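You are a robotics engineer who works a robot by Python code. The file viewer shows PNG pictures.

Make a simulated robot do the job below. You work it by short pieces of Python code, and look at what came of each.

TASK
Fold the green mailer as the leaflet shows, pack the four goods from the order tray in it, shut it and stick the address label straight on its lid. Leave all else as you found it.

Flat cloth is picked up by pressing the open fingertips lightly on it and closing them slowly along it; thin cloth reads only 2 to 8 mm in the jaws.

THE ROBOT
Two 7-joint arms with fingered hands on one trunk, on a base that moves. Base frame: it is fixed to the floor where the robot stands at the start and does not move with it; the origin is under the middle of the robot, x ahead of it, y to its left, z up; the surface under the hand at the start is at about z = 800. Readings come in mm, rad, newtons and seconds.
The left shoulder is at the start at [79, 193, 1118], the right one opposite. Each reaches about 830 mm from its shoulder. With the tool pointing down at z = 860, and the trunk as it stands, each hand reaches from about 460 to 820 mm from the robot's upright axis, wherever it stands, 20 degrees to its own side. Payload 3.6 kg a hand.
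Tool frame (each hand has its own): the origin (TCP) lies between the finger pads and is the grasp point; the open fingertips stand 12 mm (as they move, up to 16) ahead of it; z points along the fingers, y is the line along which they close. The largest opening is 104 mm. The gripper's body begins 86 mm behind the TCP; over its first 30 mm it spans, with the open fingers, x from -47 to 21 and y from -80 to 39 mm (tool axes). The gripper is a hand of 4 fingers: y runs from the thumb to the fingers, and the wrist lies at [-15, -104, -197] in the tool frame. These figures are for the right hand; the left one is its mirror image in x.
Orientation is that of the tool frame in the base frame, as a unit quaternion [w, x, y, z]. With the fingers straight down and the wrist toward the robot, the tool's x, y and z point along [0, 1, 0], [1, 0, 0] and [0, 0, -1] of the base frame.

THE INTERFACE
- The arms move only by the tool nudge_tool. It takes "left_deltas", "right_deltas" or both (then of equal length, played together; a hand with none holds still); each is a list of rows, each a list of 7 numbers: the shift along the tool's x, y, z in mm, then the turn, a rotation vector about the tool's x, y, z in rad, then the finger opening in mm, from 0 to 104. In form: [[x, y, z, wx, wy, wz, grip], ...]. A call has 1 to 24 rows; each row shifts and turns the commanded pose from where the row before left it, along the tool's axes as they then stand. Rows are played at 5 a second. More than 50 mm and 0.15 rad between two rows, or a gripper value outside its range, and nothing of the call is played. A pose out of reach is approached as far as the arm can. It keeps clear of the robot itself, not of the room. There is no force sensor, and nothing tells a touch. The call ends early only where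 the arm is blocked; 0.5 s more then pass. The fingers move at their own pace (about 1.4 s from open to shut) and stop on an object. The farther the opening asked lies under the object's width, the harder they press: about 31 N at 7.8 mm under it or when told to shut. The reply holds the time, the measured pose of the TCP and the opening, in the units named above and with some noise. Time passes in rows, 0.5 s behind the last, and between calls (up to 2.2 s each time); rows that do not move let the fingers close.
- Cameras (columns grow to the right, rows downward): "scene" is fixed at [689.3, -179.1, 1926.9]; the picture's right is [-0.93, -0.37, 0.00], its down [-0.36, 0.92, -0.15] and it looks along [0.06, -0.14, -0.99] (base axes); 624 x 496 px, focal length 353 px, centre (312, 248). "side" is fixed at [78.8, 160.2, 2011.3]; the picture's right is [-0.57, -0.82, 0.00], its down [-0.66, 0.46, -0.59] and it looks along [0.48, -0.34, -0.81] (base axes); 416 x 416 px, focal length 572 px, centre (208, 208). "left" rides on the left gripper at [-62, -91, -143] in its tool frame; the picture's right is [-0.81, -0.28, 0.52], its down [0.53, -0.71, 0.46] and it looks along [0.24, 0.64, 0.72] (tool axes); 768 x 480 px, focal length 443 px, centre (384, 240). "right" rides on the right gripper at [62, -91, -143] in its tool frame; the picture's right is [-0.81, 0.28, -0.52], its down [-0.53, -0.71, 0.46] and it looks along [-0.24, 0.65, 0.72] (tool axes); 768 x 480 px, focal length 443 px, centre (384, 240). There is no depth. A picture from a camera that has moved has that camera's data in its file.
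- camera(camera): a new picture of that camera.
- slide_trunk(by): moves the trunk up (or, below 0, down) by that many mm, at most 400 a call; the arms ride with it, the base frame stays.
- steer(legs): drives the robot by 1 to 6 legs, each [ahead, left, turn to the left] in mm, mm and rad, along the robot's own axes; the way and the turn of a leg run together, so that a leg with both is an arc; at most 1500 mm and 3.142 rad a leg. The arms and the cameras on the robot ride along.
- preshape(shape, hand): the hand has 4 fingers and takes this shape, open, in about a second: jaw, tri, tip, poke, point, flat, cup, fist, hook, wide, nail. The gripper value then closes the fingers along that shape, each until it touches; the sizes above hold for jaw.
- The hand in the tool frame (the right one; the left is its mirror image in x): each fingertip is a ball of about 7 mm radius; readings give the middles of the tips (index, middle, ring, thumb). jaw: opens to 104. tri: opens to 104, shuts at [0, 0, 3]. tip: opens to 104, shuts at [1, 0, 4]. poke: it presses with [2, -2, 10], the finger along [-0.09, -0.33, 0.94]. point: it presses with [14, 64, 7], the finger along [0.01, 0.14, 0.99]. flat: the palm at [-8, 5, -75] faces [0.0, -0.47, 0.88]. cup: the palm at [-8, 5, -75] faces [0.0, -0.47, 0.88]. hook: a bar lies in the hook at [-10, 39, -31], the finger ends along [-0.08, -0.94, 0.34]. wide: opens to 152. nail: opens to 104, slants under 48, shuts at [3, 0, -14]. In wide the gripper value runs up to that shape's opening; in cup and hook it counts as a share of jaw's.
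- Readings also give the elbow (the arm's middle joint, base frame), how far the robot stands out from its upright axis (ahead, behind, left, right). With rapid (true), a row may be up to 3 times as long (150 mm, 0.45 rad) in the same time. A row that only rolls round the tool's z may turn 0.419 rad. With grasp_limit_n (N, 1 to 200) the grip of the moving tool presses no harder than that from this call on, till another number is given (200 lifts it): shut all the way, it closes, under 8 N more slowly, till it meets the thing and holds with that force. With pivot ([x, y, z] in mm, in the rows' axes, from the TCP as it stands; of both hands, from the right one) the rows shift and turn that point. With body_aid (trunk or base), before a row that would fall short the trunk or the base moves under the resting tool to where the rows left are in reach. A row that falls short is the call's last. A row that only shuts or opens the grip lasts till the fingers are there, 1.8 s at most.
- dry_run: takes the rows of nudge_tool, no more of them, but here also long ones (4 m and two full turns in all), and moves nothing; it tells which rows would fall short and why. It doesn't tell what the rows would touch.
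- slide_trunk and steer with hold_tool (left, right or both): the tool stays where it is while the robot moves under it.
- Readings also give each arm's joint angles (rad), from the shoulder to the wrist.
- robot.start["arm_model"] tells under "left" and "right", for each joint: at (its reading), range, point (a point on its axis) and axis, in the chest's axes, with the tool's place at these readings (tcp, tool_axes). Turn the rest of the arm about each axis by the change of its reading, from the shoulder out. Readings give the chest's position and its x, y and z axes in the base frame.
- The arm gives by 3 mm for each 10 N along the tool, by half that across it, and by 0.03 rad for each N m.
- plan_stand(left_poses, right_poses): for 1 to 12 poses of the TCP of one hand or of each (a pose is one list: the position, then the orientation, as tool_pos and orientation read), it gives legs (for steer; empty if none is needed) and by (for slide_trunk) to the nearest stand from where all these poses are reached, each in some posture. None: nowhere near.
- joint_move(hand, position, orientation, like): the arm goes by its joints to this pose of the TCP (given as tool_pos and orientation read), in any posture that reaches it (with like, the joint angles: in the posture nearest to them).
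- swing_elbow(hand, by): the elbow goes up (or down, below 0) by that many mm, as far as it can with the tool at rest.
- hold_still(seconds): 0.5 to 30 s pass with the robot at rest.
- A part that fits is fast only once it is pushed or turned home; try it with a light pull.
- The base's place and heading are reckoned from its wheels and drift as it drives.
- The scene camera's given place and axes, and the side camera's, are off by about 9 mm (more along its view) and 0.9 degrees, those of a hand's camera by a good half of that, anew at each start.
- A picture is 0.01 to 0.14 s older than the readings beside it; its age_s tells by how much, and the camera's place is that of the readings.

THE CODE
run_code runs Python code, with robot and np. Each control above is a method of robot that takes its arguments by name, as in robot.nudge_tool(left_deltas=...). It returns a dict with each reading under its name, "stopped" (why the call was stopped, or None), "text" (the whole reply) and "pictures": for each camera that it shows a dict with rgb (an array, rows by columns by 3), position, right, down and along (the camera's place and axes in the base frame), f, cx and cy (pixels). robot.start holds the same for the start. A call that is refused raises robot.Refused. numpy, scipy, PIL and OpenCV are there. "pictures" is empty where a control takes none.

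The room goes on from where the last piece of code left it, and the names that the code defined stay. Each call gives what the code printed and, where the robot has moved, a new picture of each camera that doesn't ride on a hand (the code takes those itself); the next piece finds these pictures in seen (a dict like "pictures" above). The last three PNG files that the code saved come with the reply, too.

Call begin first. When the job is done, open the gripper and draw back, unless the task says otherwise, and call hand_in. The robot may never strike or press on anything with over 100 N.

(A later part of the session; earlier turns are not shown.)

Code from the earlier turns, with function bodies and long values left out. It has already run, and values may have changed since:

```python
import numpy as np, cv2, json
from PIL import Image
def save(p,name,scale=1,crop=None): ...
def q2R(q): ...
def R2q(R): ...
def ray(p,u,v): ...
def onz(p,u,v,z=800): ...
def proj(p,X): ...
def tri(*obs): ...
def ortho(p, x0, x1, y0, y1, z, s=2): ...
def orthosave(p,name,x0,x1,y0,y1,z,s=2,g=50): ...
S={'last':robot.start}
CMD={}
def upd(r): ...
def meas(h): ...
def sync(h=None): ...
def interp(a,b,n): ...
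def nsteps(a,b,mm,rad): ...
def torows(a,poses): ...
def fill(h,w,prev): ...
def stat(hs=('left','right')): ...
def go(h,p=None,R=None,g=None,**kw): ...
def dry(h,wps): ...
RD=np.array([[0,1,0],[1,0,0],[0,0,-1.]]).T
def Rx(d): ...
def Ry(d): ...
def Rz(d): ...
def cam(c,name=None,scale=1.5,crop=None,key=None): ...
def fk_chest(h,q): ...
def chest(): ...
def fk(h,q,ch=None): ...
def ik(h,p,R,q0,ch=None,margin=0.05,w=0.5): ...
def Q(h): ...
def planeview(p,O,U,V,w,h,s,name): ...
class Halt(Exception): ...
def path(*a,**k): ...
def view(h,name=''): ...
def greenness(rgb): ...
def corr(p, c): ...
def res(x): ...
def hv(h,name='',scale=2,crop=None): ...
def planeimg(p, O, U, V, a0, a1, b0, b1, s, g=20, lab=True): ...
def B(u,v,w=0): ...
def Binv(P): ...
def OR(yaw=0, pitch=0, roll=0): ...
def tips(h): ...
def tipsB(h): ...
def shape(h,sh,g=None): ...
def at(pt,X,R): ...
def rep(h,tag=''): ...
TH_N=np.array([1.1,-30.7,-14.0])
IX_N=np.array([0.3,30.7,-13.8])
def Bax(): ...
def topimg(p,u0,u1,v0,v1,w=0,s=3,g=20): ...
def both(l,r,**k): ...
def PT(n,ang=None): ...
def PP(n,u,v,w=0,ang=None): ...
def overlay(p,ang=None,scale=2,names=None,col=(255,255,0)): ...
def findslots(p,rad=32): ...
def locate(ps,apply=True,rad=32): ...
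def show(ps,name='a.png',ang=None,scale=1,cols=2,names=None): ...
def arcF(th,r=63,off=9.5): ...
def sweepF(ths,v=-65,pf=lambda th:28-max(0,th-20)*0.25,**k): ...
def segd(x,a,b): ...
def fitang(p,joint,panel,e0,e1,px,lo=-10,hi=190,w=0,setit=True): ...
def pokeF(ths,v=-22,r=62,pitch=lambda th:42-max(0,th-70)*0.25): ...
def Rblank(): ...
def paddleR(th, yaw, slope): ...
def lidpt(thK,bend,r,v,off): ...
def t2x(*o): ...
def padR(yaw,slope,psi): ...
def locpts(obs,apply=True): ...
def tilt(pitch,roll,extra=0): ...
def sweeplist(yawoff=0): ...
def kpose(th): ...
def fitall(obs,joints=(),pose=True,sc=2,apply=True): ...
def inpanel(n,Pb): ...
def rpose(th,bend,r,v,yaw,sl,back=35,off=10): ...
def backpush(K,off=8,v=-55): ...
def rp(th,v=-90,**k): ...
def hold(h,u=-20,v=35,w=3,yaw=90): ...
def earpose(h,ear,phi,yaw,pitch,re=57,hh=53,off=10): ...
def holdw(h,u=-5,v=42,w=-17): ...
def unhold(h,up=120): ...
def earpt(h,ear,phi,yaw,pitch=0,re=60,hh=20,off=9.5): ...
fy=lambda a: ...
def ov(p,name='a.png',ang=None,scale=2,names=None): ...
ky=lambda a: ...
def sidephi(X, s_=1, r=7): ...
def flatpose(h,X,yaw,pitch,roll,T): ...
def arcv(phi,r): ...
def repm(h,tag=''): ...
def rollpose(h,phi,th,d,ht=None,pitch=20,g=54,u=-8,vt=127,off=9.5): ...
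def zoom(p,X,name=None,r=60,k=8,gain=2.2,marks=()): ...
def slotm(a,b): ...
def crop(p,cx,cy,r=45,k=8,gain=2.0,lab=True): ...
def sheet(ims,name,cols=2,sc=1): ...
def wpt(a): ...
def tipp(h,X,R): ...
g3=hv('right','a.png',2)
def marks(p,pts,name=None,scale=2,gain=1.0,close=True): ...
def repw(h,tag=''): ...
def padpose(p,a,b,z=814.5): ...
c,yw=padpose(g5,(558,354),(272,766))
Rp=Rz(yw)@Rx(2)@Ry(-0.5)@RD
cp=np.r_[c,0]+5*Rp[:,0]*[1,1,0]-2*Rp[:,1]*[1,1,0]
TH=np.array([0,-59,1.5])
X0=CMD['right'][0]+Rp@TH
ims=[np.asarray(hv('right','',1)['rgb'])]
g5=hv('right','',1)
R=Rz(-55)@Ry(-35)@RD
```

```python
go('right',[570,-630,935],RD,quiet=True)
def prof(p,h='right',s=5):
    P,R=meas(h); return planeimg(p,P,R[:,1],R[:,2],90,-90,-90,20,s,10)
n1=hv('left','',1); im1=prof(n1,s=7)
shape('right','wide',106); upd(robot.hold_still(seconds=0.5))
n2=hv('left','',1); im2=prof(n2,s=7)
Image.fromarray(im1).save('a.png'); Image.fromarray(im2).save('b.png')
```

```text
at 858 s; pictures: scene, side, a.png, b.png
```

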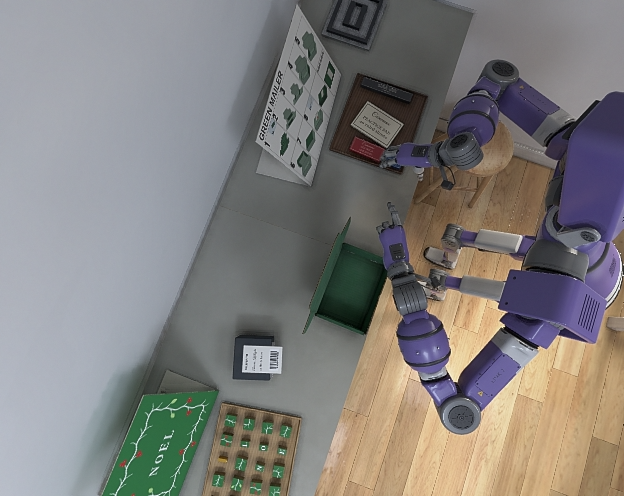

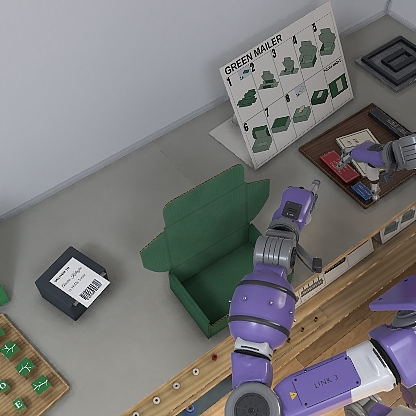

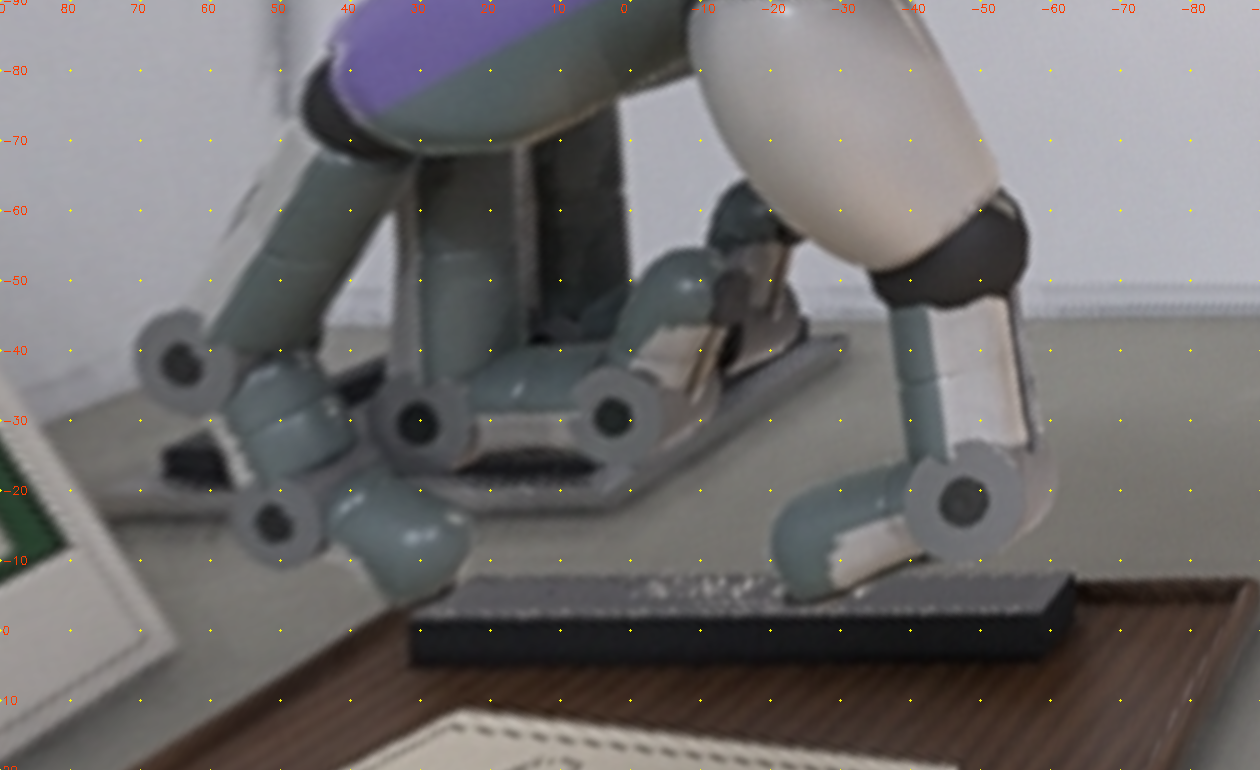

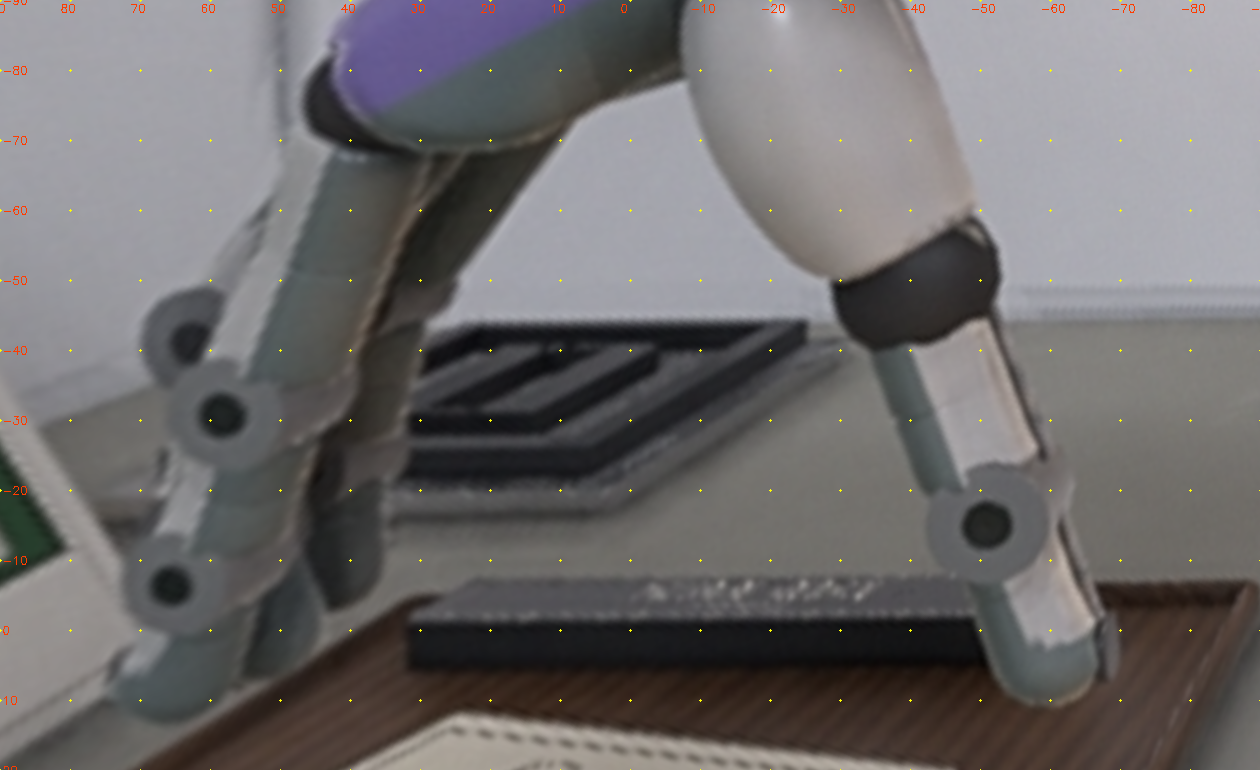

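```python
path(L=[([520,-500,980],Rz(-70)@RD,None)],Rr=[([560,-880,960],Rz(50)@RD,None)],quiet=True)
shape('left','jaw',66); shape('right','jaw',80)
go('left',[600,-712,880],Rz(-90)@RD,quiet=True)
t1=hv('left','',1)
Image.fromarray(planeimg(t1,[0,0,818],[0,1,0],[1,0,0],-650,-790,680,540,6,10)).save('a.png')
t1b=marks(t1,[[567,-687.5,818],[622,-687.5,818],[622,-719.5,818],[567,-719.5,818]],'b.png')
print(S['last']['left_fingertips'])
```

```text
[[-6.0, 40.3, 4.0], [10.7, 40.3, 3.9], [26.7, 40.3, 0.3], [-0.5, -40.5, 3.3]]
at 867 s; pictures: scene, side, a.png, b.png
```

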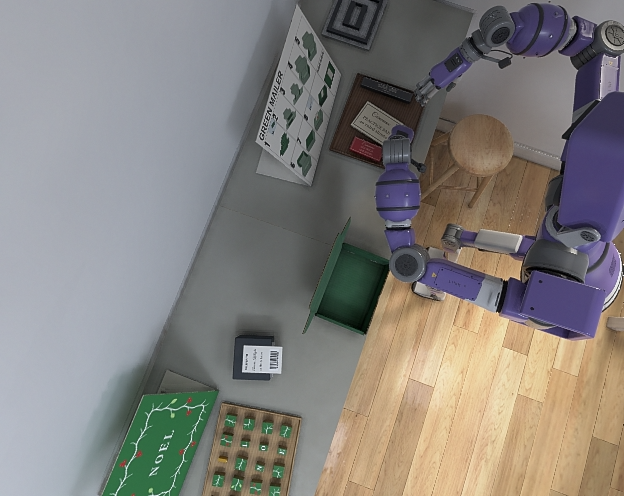

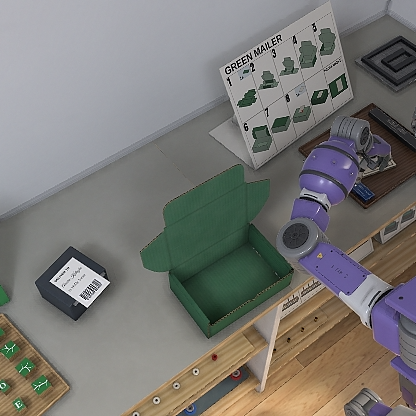

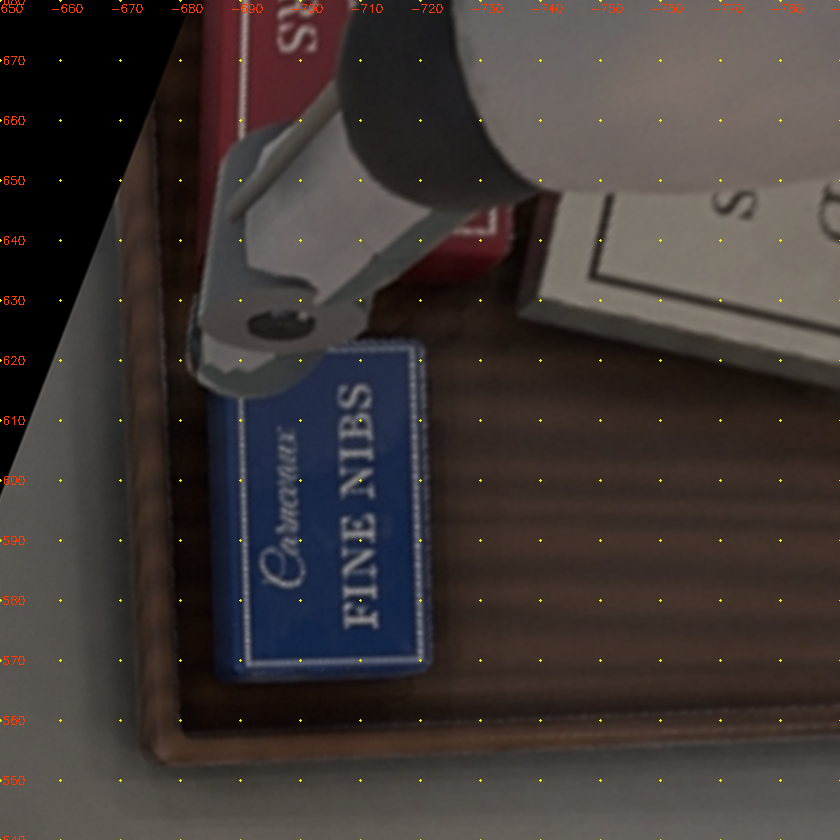

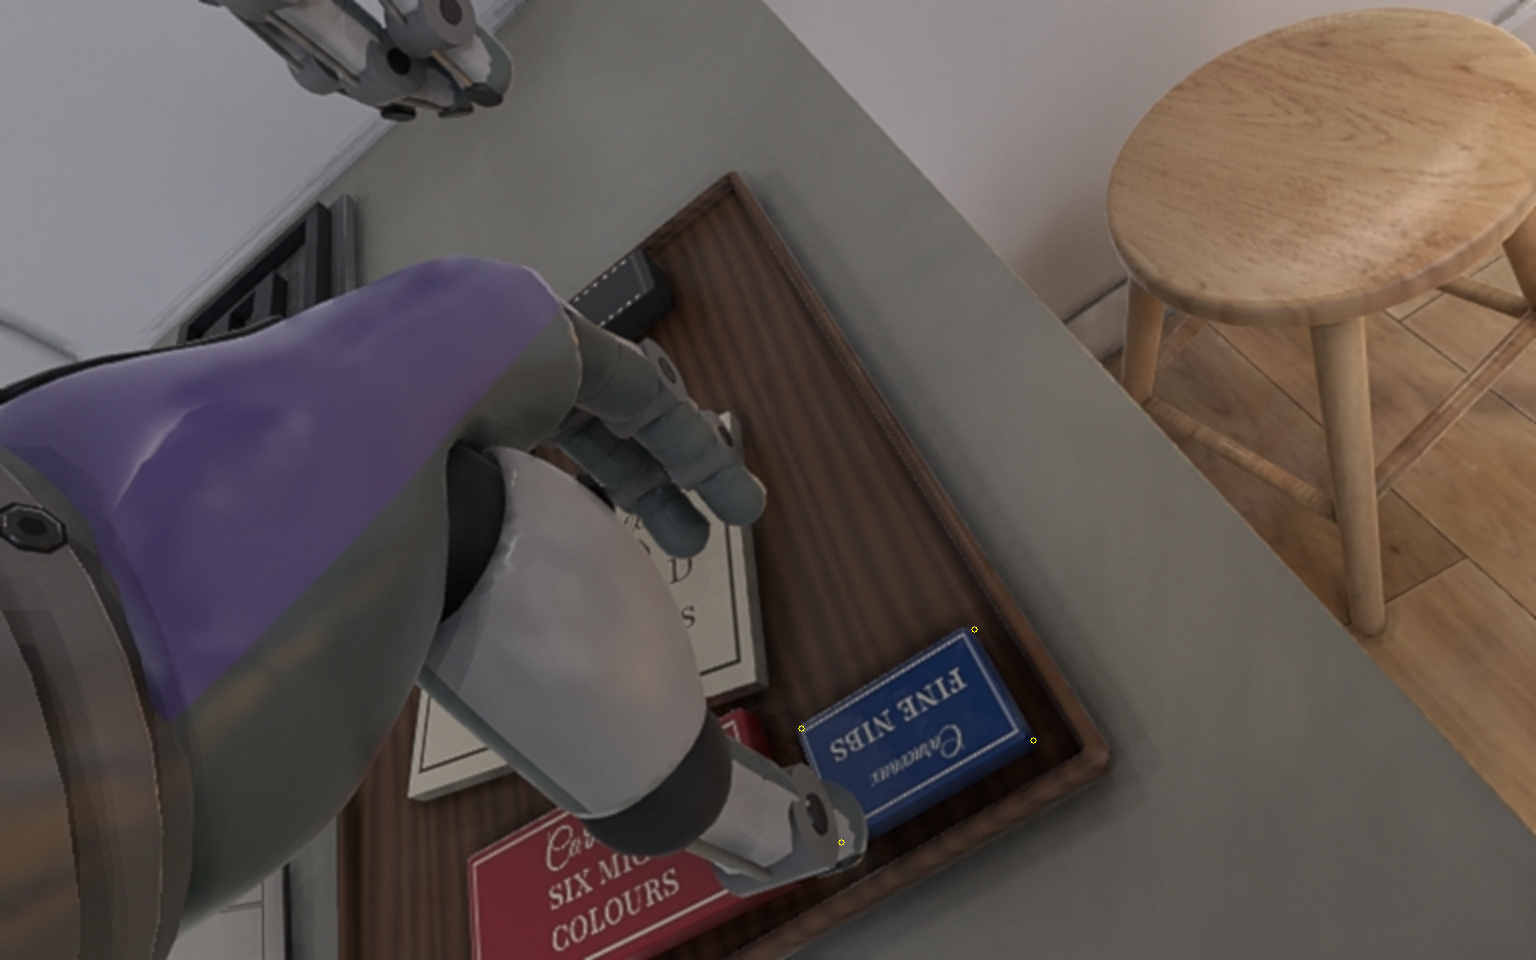

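```python
shape('left','tri',56); print(S['last']['left_fingertips'])
Rt=Rz(-89)@RD
go('left',[594,-711,845],Rt,quiet=True); go('left',[594,-711,821],mm=6,quiet=True); repw('left')
go('left',[594,-730,820.5],mm=4,quiet=True); repw('left')
go('left',[594,-719,820],g=45,mm=5,quiet=True); go('left',[594,-719,816],mm=3,quiet=True); repw('left')
t1=hv('left','a.png',1)
go('left',g=10,quiet=True,grasp_limit_n=12); repw('left')
go('left',[594,-719,850],mm=6,quiet=True); repw('left')
t1=hv('left','b.png',1)
```

```text
[[-9.0, 35.9, 3.9], [9.9, 35.1, 3.7], [25.7, -6.7, -56.4], [-0.7, -34.7, 2.9]]
 l p [ 594.4 -711.   822.5] err [0.4 0.  1.5] [0.004 0.002 0.003] tips [[586.1, -747.1, 818.5], [605.0, -745.9, 818.6], [620.1, -704.0, 878.9], [593.6, -675.3, 819.7]] w 55.4
 l p [ 595.7 -728.3  820.3] err [ 1.7  1.7 -0.2] [0.008 0.002 0.005] tips [[587.5, -764.4, 816.1], [606.4, -763.1, 816.3], [621.4, -721.5, 876.7], [594.2, -690.1, 818.1]] w 57.7
 l p [ 595.4 -718.1  817.7] err [1.4 0.9 1.7] [-0.     0.002  0.005] tips [[586.6, -747.9, 814.3], [605.3, -748.3, 813.9], [620.7, -711.0, 873.4], [595.1, -687.8, 814.3]] w 45.5
 l p [ 594.5 -720.1  818.3] err [ 0.5 -1.1  2.3] [-0.004  0.002  0.001] tips [[586.1, -740.5, 813.7], [604.2, -739.7, 814.9], [619.8, -712.9, 874.0], [594.3, -689.8, 814.8]] w 33.8
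 l p [ 594.6 -717.8  850.8] err [0.6 1.2 0.8] [0.002 0.002 0.003] tips [[587.3, -728.0, 847.3], [604.2, -728.0, 848.0], [620.3, -710.9, 911.0], [593.1, -705.0, 849.0]] w 13.1
at 878 s; pictures: scene, side, a.png, b.png
```

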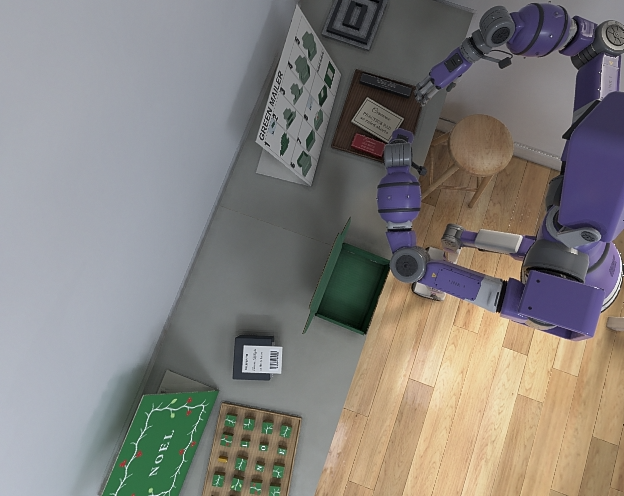

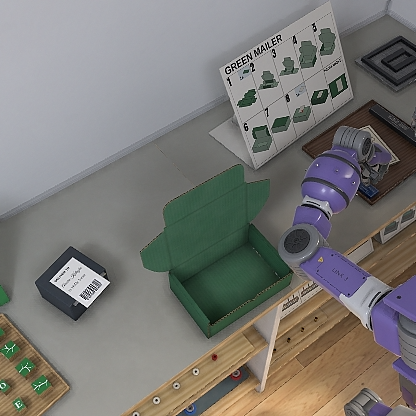

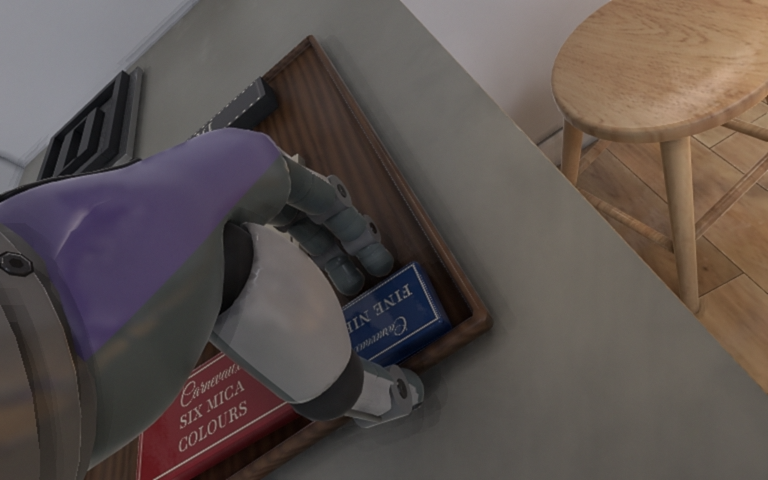

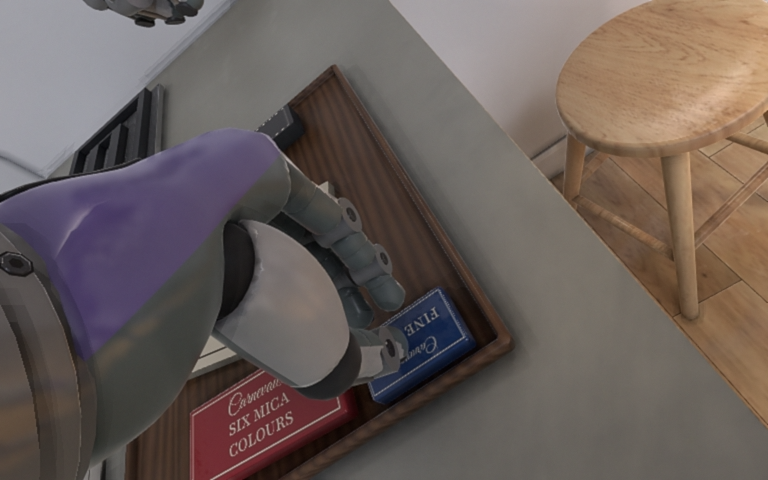

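```python
go('left',[590,-640,900],Rz(-80)@RD,60,quiet=True,grasp_limit_n=25)
t1=hv('left','a.png',2)
path(L=[([520,-480,960],Rz(-70)@RD,None)],Rr=[([600,-800,900],Rz(70)@RD,None)],quiet=True)
t2=hv('right','b.png',2)
```

```text
at 881 s; pictures: scene, side, a.png, b.png
```

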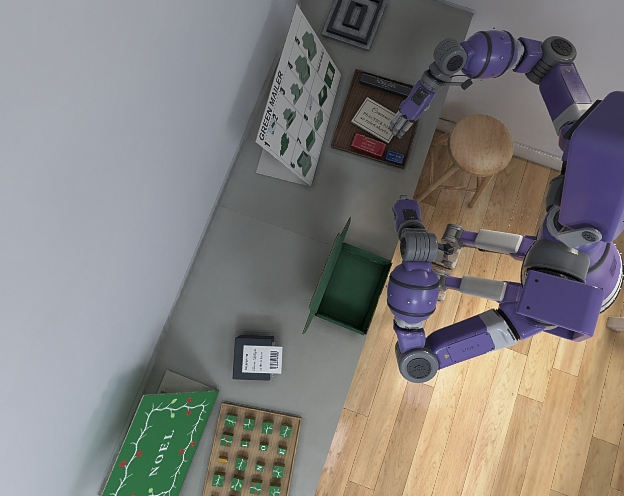

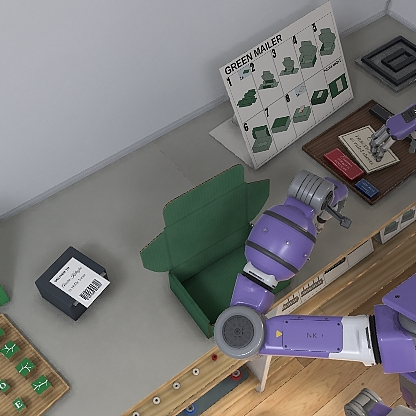

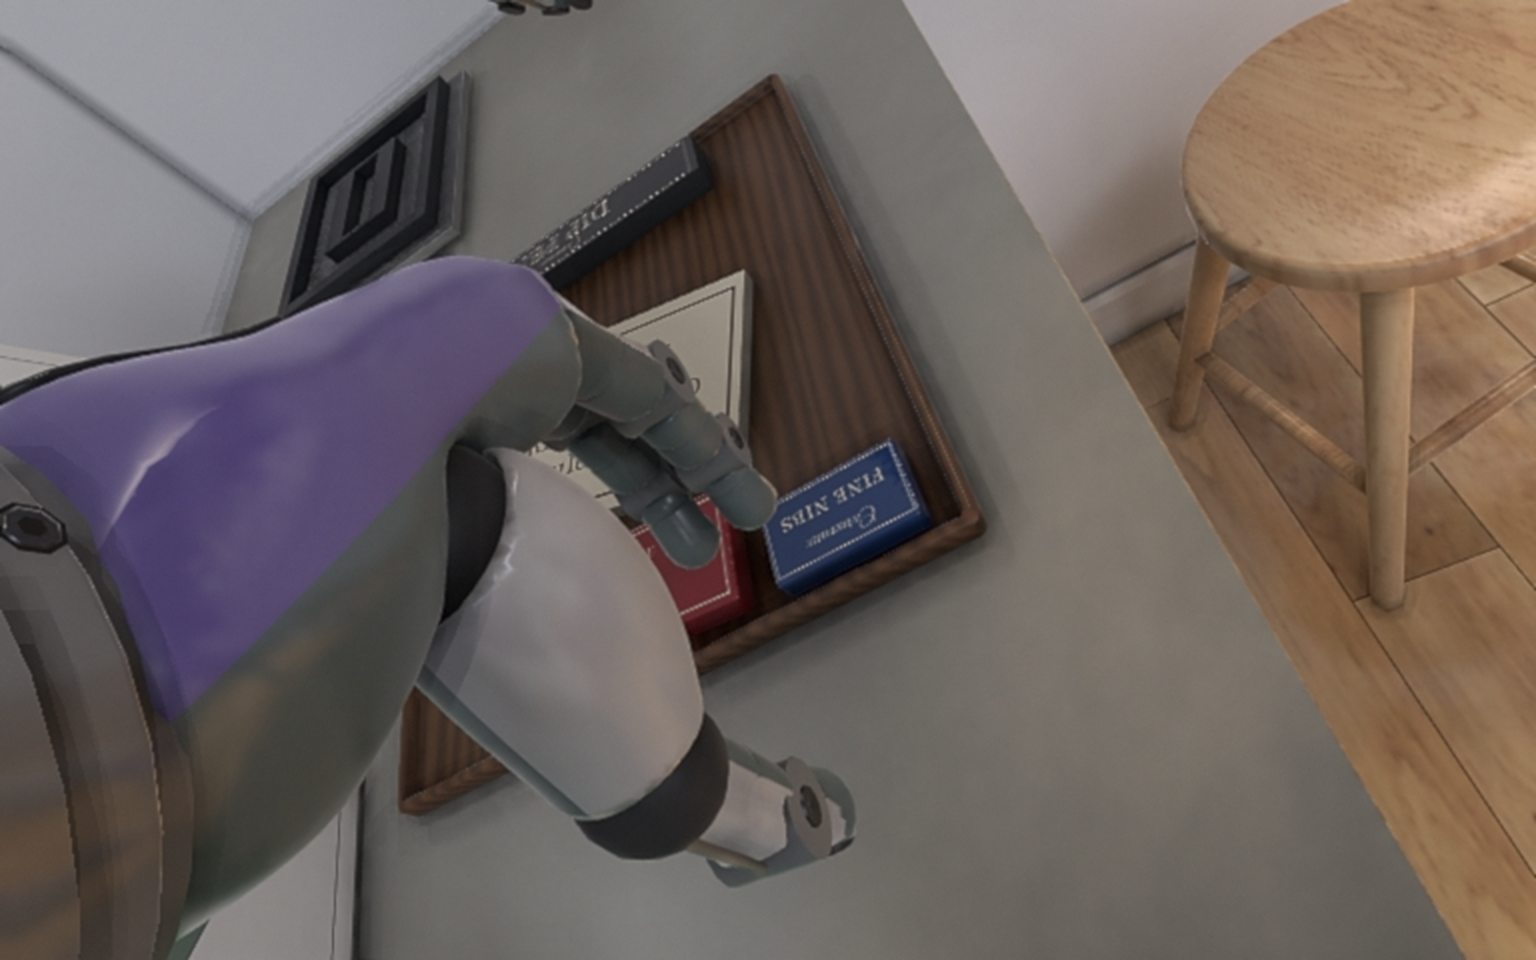

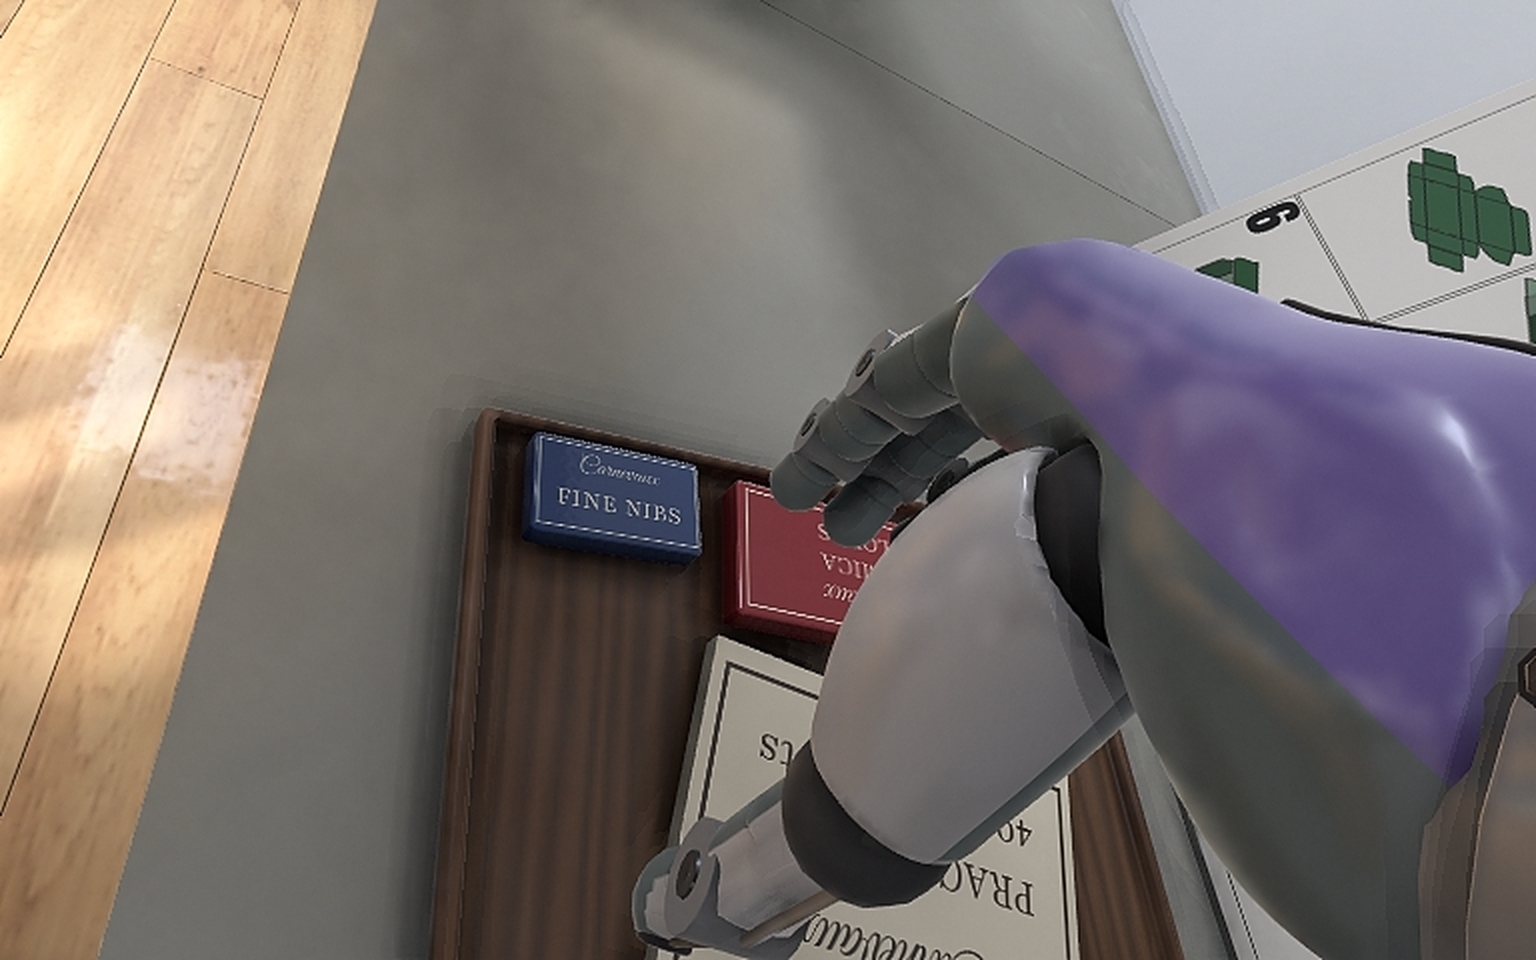

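```python
print('rim inner top corner',t2x((t1,963,514),(t2,497,418)),'outer',t2x((t1,978,520),(t2,484,409)))
TIN=[t2x((t1,916,507),(t2,540,437)),t2x((t1,888,446),(t2,535,519)),t2x((t1,779,581),(t2,694,467))]
print('tin line corners',TIN)
print('red line corner',t2x((t1,730,592),(t2,746,489)))
print('tray far-left',onz(t1,402/2,808/2,811),'near-right',onz(t1,775/2,75/2,811))
print('orig',onz(g3,103/2,21/2,811),onz(g3,659/2,66/2,811),onz(g3,415/2,766/2,811))
sheet([crop(t1,470,255,r=40,k=9),crop(t2,265,225,r=40,k=9)],'a.png')
```

```text
rim inner top corner (array([ 556.2, -701.6,  812.8]), np.float64(0.4)) outer (array([ 552.4, -698.5,  811.1]), np.float64(0.8))
tin line corners [(array([ 568.7, -707.6,  818. ]), np.float64(0.4)), (array([ 571.5, -735.2,  817.3]), np.float64(1.7)), (array([ 621. , -702.3,  818.1]), np.float64(0.4))]
red line corner (array([ 640.2, -705.6,  818.9]), np.float64(0.1))
tray far-left [ 805.596 -678.694  811.   ] near-right [ 577.796 -991.938  811.   ]
orig [ 555.163 -678.091  811.   ] [ 811.464 -666.42   811.   ] [ 566.407 -974.151  811.   ]
at 881 s; pictures: a.png
```

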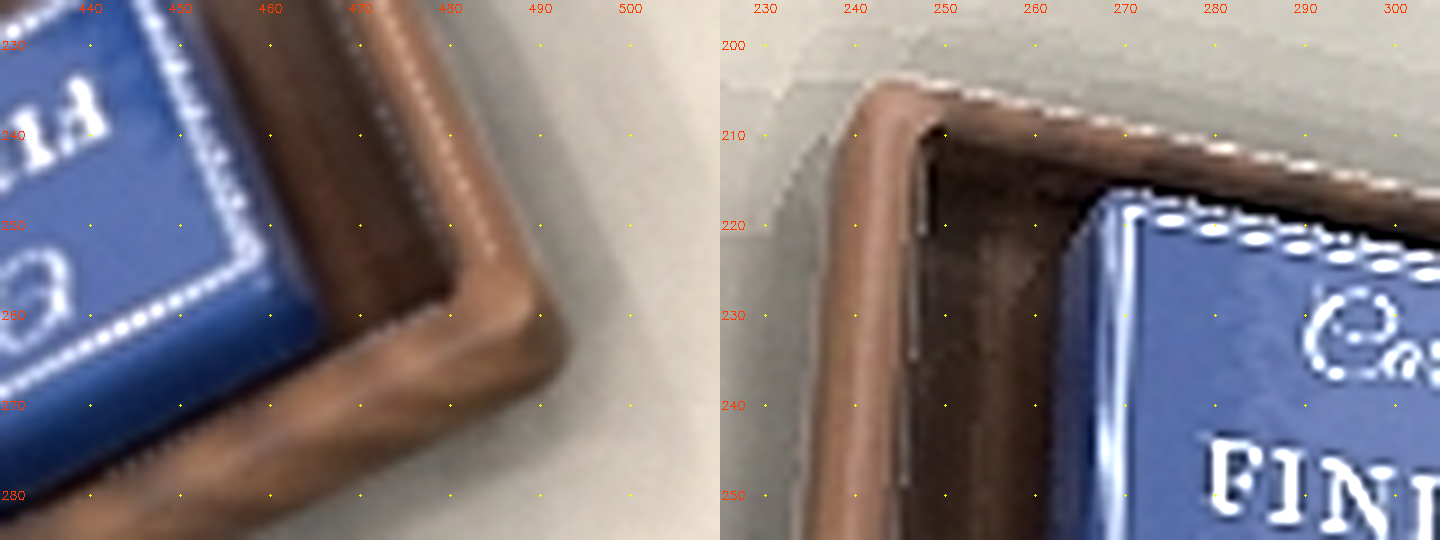

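```python
TRAY0=dict(NL=np.array([555,-677.]),FL=np.array([811,-666.]),NR=np.array([566,-974.]))
Rt=Rz(95.5)@RD; ct=np.array([596.2,-718.8,0]); yd=Rt[:,1]; xd=Rt[:,0]
p0=ct-47*yd+2.5*xd
go('right',p0+[0,0,850],Rt,quiet=True)
for z in (832,829,827,825.5):
    go('right',p0+[0,0,z],mm=4,quiet=True); repw('right',z)
ims=[np.asarray(hv('right','',1)['rgb'])]
go('right',p0-20*yd+[0,0,825.5],mm=4,quiet=True); repw('right')
ims.append(np.asarray(hv('right','',1)['rgb']))
go('right',p0-20*yd+[0,0,870],mm=10,quiet=True)
t2=hv('right','b.png',2); sheet(ims,'a.png')
```

```text
832 r p [ 599.4 -765.5  831.4] err [ 1.2  0.3 -0.6] [ 0.004  0.002 -0.004] tips [[588.8, -718.5, 828.0], [605.4, -717.1, 827.6], [621.1, -715.2, 831.7], [604.4, -813.3, 828.2]] w 80.2
829 r p [ 599.6 -766.2  829.5] err [ 1.4 -0.4  0.5] [ 0.004  0.002 -0.004] tips [[589.0, -719.2, 826.1], [605.6, -717.8, 825.7], [621.3, -715.9, 829.8], [604.6, -814.0, 826.3]] w 79.7
827 r p [ 599.3 -764.7  828.7] err [1.1 1.1 1.7] [ 0.012  0.003 -0.002] tips [[588.6, -717.7, 825.7], [605.2, -716.3, 825.3], [620.9, -714.4, 829.4], [604.4, -812.5, 825.1]] w 79.4
825.5 r p [ 600.8 -765.6  827.9] err [2.6 0.2 2.4] [ 0.014  0.001 -0.002] tips [[590.1, -718.5, 825.0], [607.7, -717.4, 825.6], [622.4, -715.3, 828.8], [605.9, -813.4, 824.2]] w 79.3
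 r p [ 602.  -783.1  828.1] err [1.9 2.6 2.6] [ 0.018  0.001 -0.004] tips [[591.4, -736.0, 825.4], [609.6, -735.5, 825.2], [623.7, -732.8, 829.2], [607.0, -830.9, 824.2]] w 79.8
at 888 s; pictures: scene, side, b.png, a.png
```

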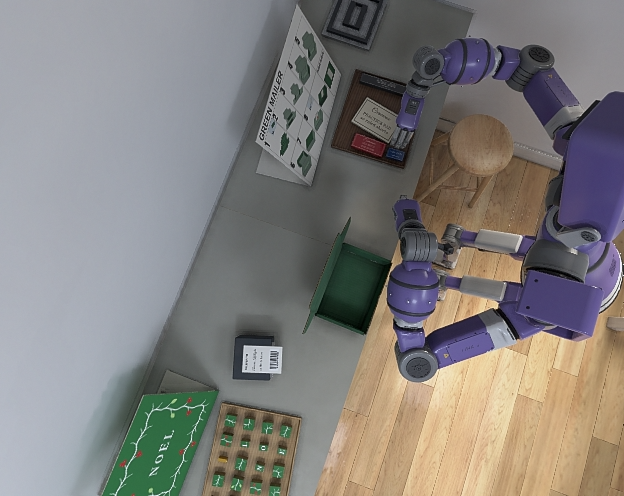

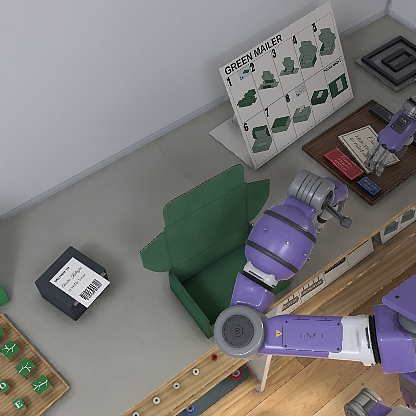

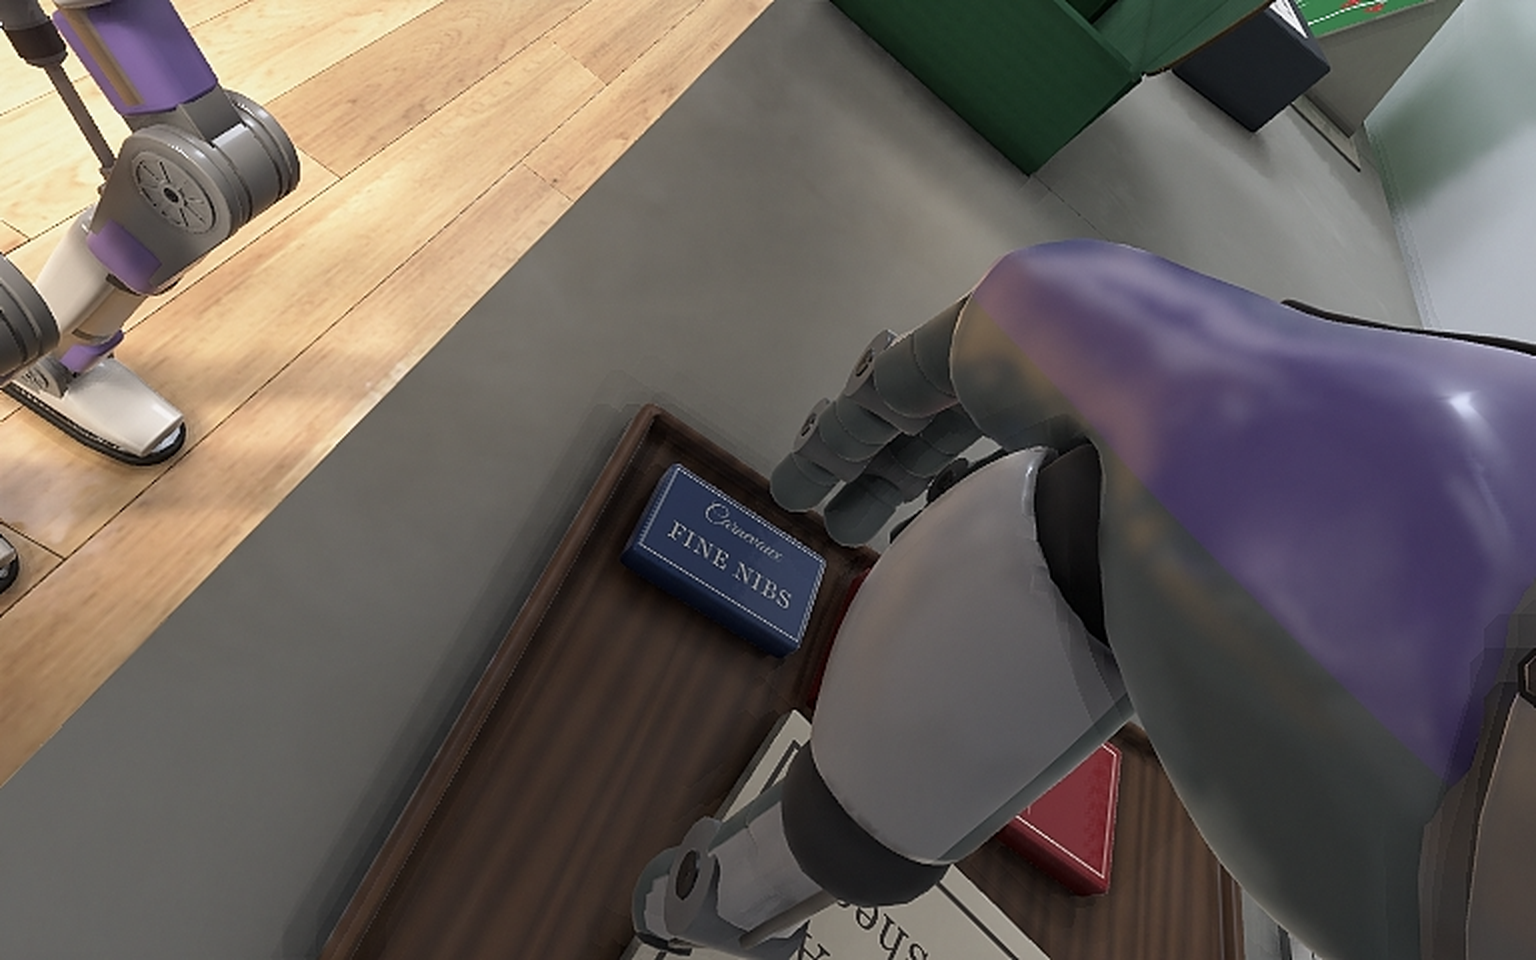

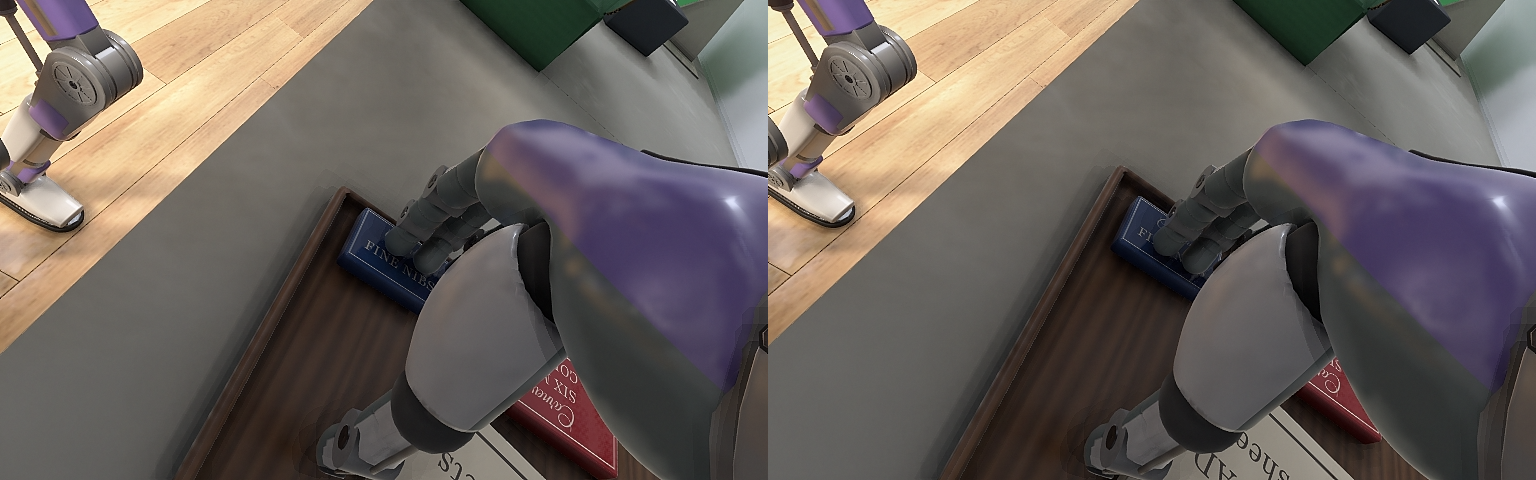

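```python
def rect(p,px,z):
    C=np.array([onz(p,a/2,b/2,z)[:2] for a,b in px]); c=C.mean(0); l=(C[1]-C[0]+C[2]-C[3])/2; s=(C[0]-C[3]+C[1]-C[2])/2
    a=np.degrees(np.arctan2(l[1],l[0])); print('c',c.round(1),'len',np.linalg.norm(l).round(1),np.linalg.norm(s).round(1),'ang',a.round(1)); return np.r_[c,0],a
ct,a=rect(t2,[(677,467),(824,563),(800,644),(638,543)],818)
print('rim',onz(t2,657/2,416/2,813))
Rt=Rz(90+a)@RD; yd=Rt[:,1]; xd=Rt[:,0]; p0=ct-42*yd+2.5*xd
go('right',p0+[0,0,835],Rt,quiet=True); go('right',p0+[0,0,826],mm=4,quiet=True)
go('right',p0-20*yd+[0,0,826],mm=4,quiet=True); go('right',p0-20*yd+[0,0,870],mm=10,quiet=True)
t2=hv('right','b.png',2)
```

```text
c [ 596.2 -729.8] len 53.3 29.1 ang 4.6
rim [ 555.709 -702.031  813.   ]
at 892 s; pictures: scene, side, b.png
```

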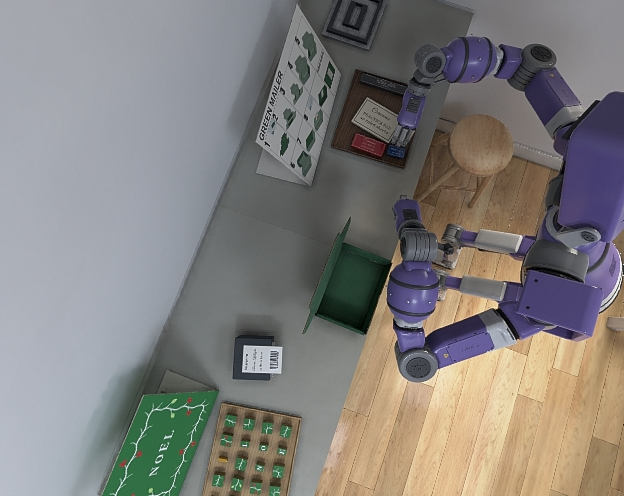

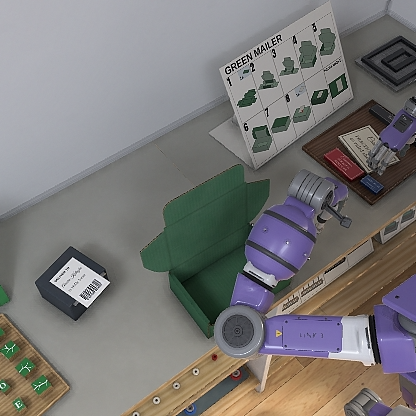

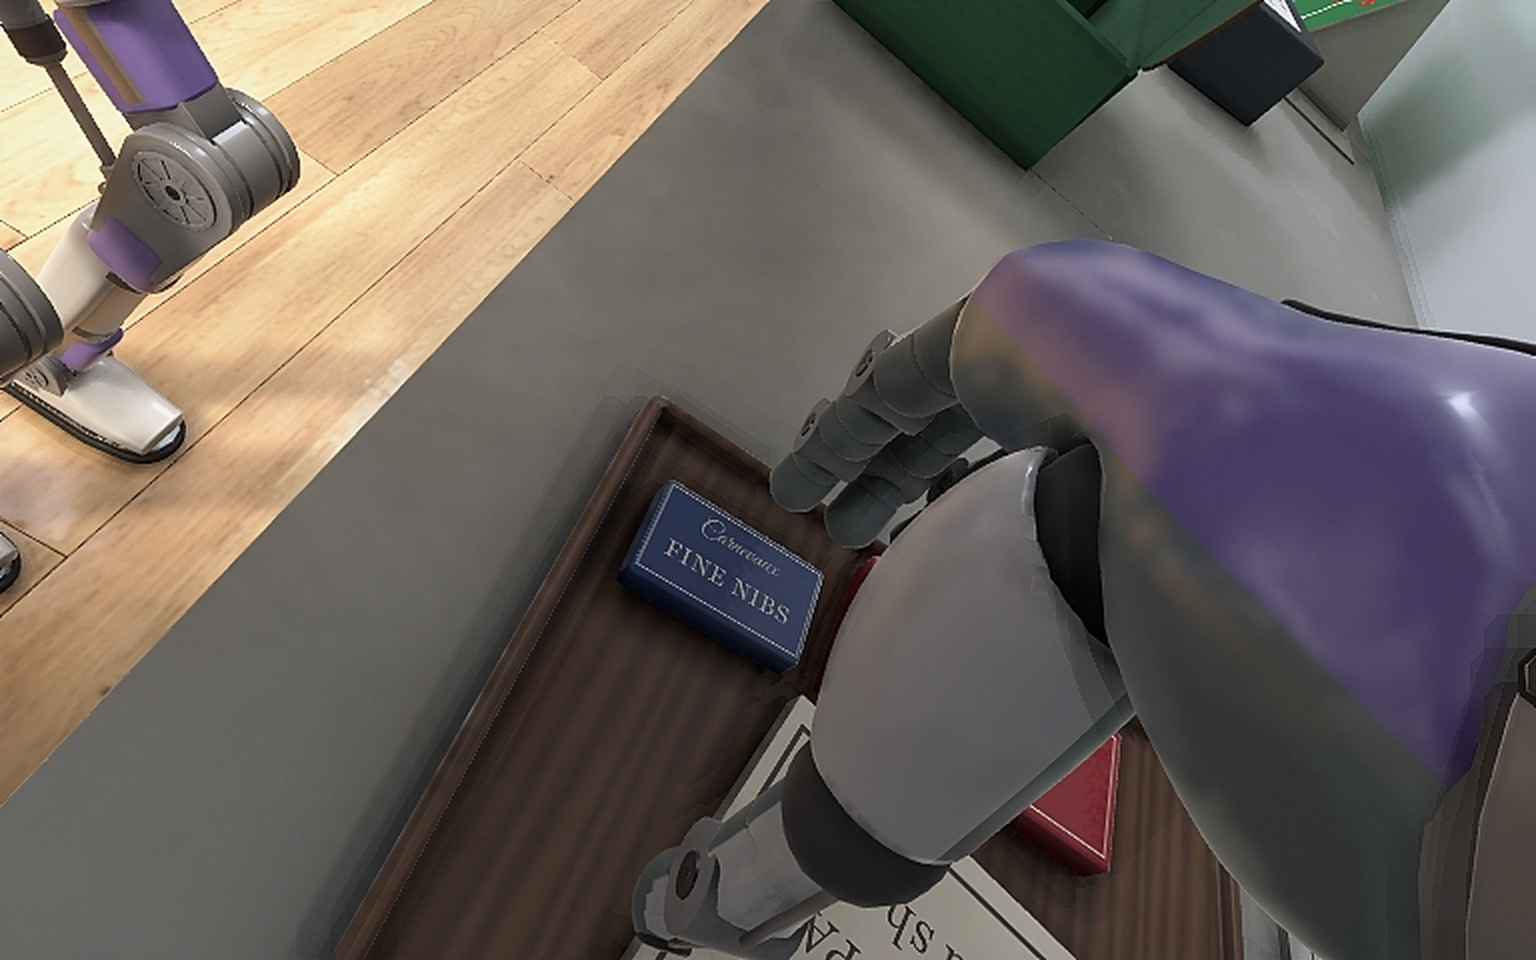

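```python
ct,a=rect(t2,[(673,484),(821,574),(796,657),(634,562)],818)
path(L=[(ct+[0,40,930],Rz(-90+a)@RD,43)],Rr=[([600,-960,930],Rz(60)@RD,None)],quiet=True)
Rt=Rz(-90+a)@RD; p0=ct-1*Rt[:,0]+1.5*Rt[:,1]
go('left',p0+[0,0,850],Rt,quiet=True)
t1=hv('left','',1); Image.fromarray(planeimg(t1,[0,0,818],[0,1,0],[1,0,0],-680,-790,650,540,6,10)).save('c.png')
go('left',p0+[0,0,826],mm=8,quiet=True); repw('left')
go('left',p0+[0,0,816],mm=3,quiet=True); repw('left')
t1=hv('left','a.png',1)
go('left',g=15,quiet=True,grasp_limit_n=12); repw('left')
go('left',p0+[0,0,845],mm=5,quiet=True); repw('left')
t1=hv('left','b.png',1)
```

```text
c [ 598.6 -738.7] len 52.9 29.4 ang 6.0
 l p [ 599.9 -738.5  827.5] err [2.2 1.8 1.5] [ 0.    -0.002 -0.003] tips [[595.3, -768.3, 823.0], [613.2, -765.9, 823.7], [624.2, -729.0, 884.2], [597.1, -709.3, 824.1]] w 43.4
 l p [ 598.7 -740.1  817.5] err [1.  0.2 1.5] [-0.002 -0.002  0.001] tips [[593.1, -769.5, 813.5], [612.1, -767.4, 813.8], [623.0, -730.4, 874.2], [595.8, -710.9, 814.0]] w 43.4
 l p [ 598.8 -740.9  818.7] err [ 1.1 -0.6  2.7] [-0.004 -0.002  0.001] tips [[592.1, -761.8, 813.9], [610.1, -762.2, 813.7], [623.1, -731.0, 875.4], [596.8, -717.5, 814.5]] w 24.2
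 l p [ 599.8 -740.1  846.8] err [2.1 0.2 1.8] [-0.002 -0.002  0.001] tips [[593.8, -762.3, 842.5], [611.4, -759.9, 842.3], [623.8, -733.3, 911.8], [597.3, -717.2, 844.5]] w 28.3
at 900 s; pictures: scene, side, c.png, a.png, b.png
```

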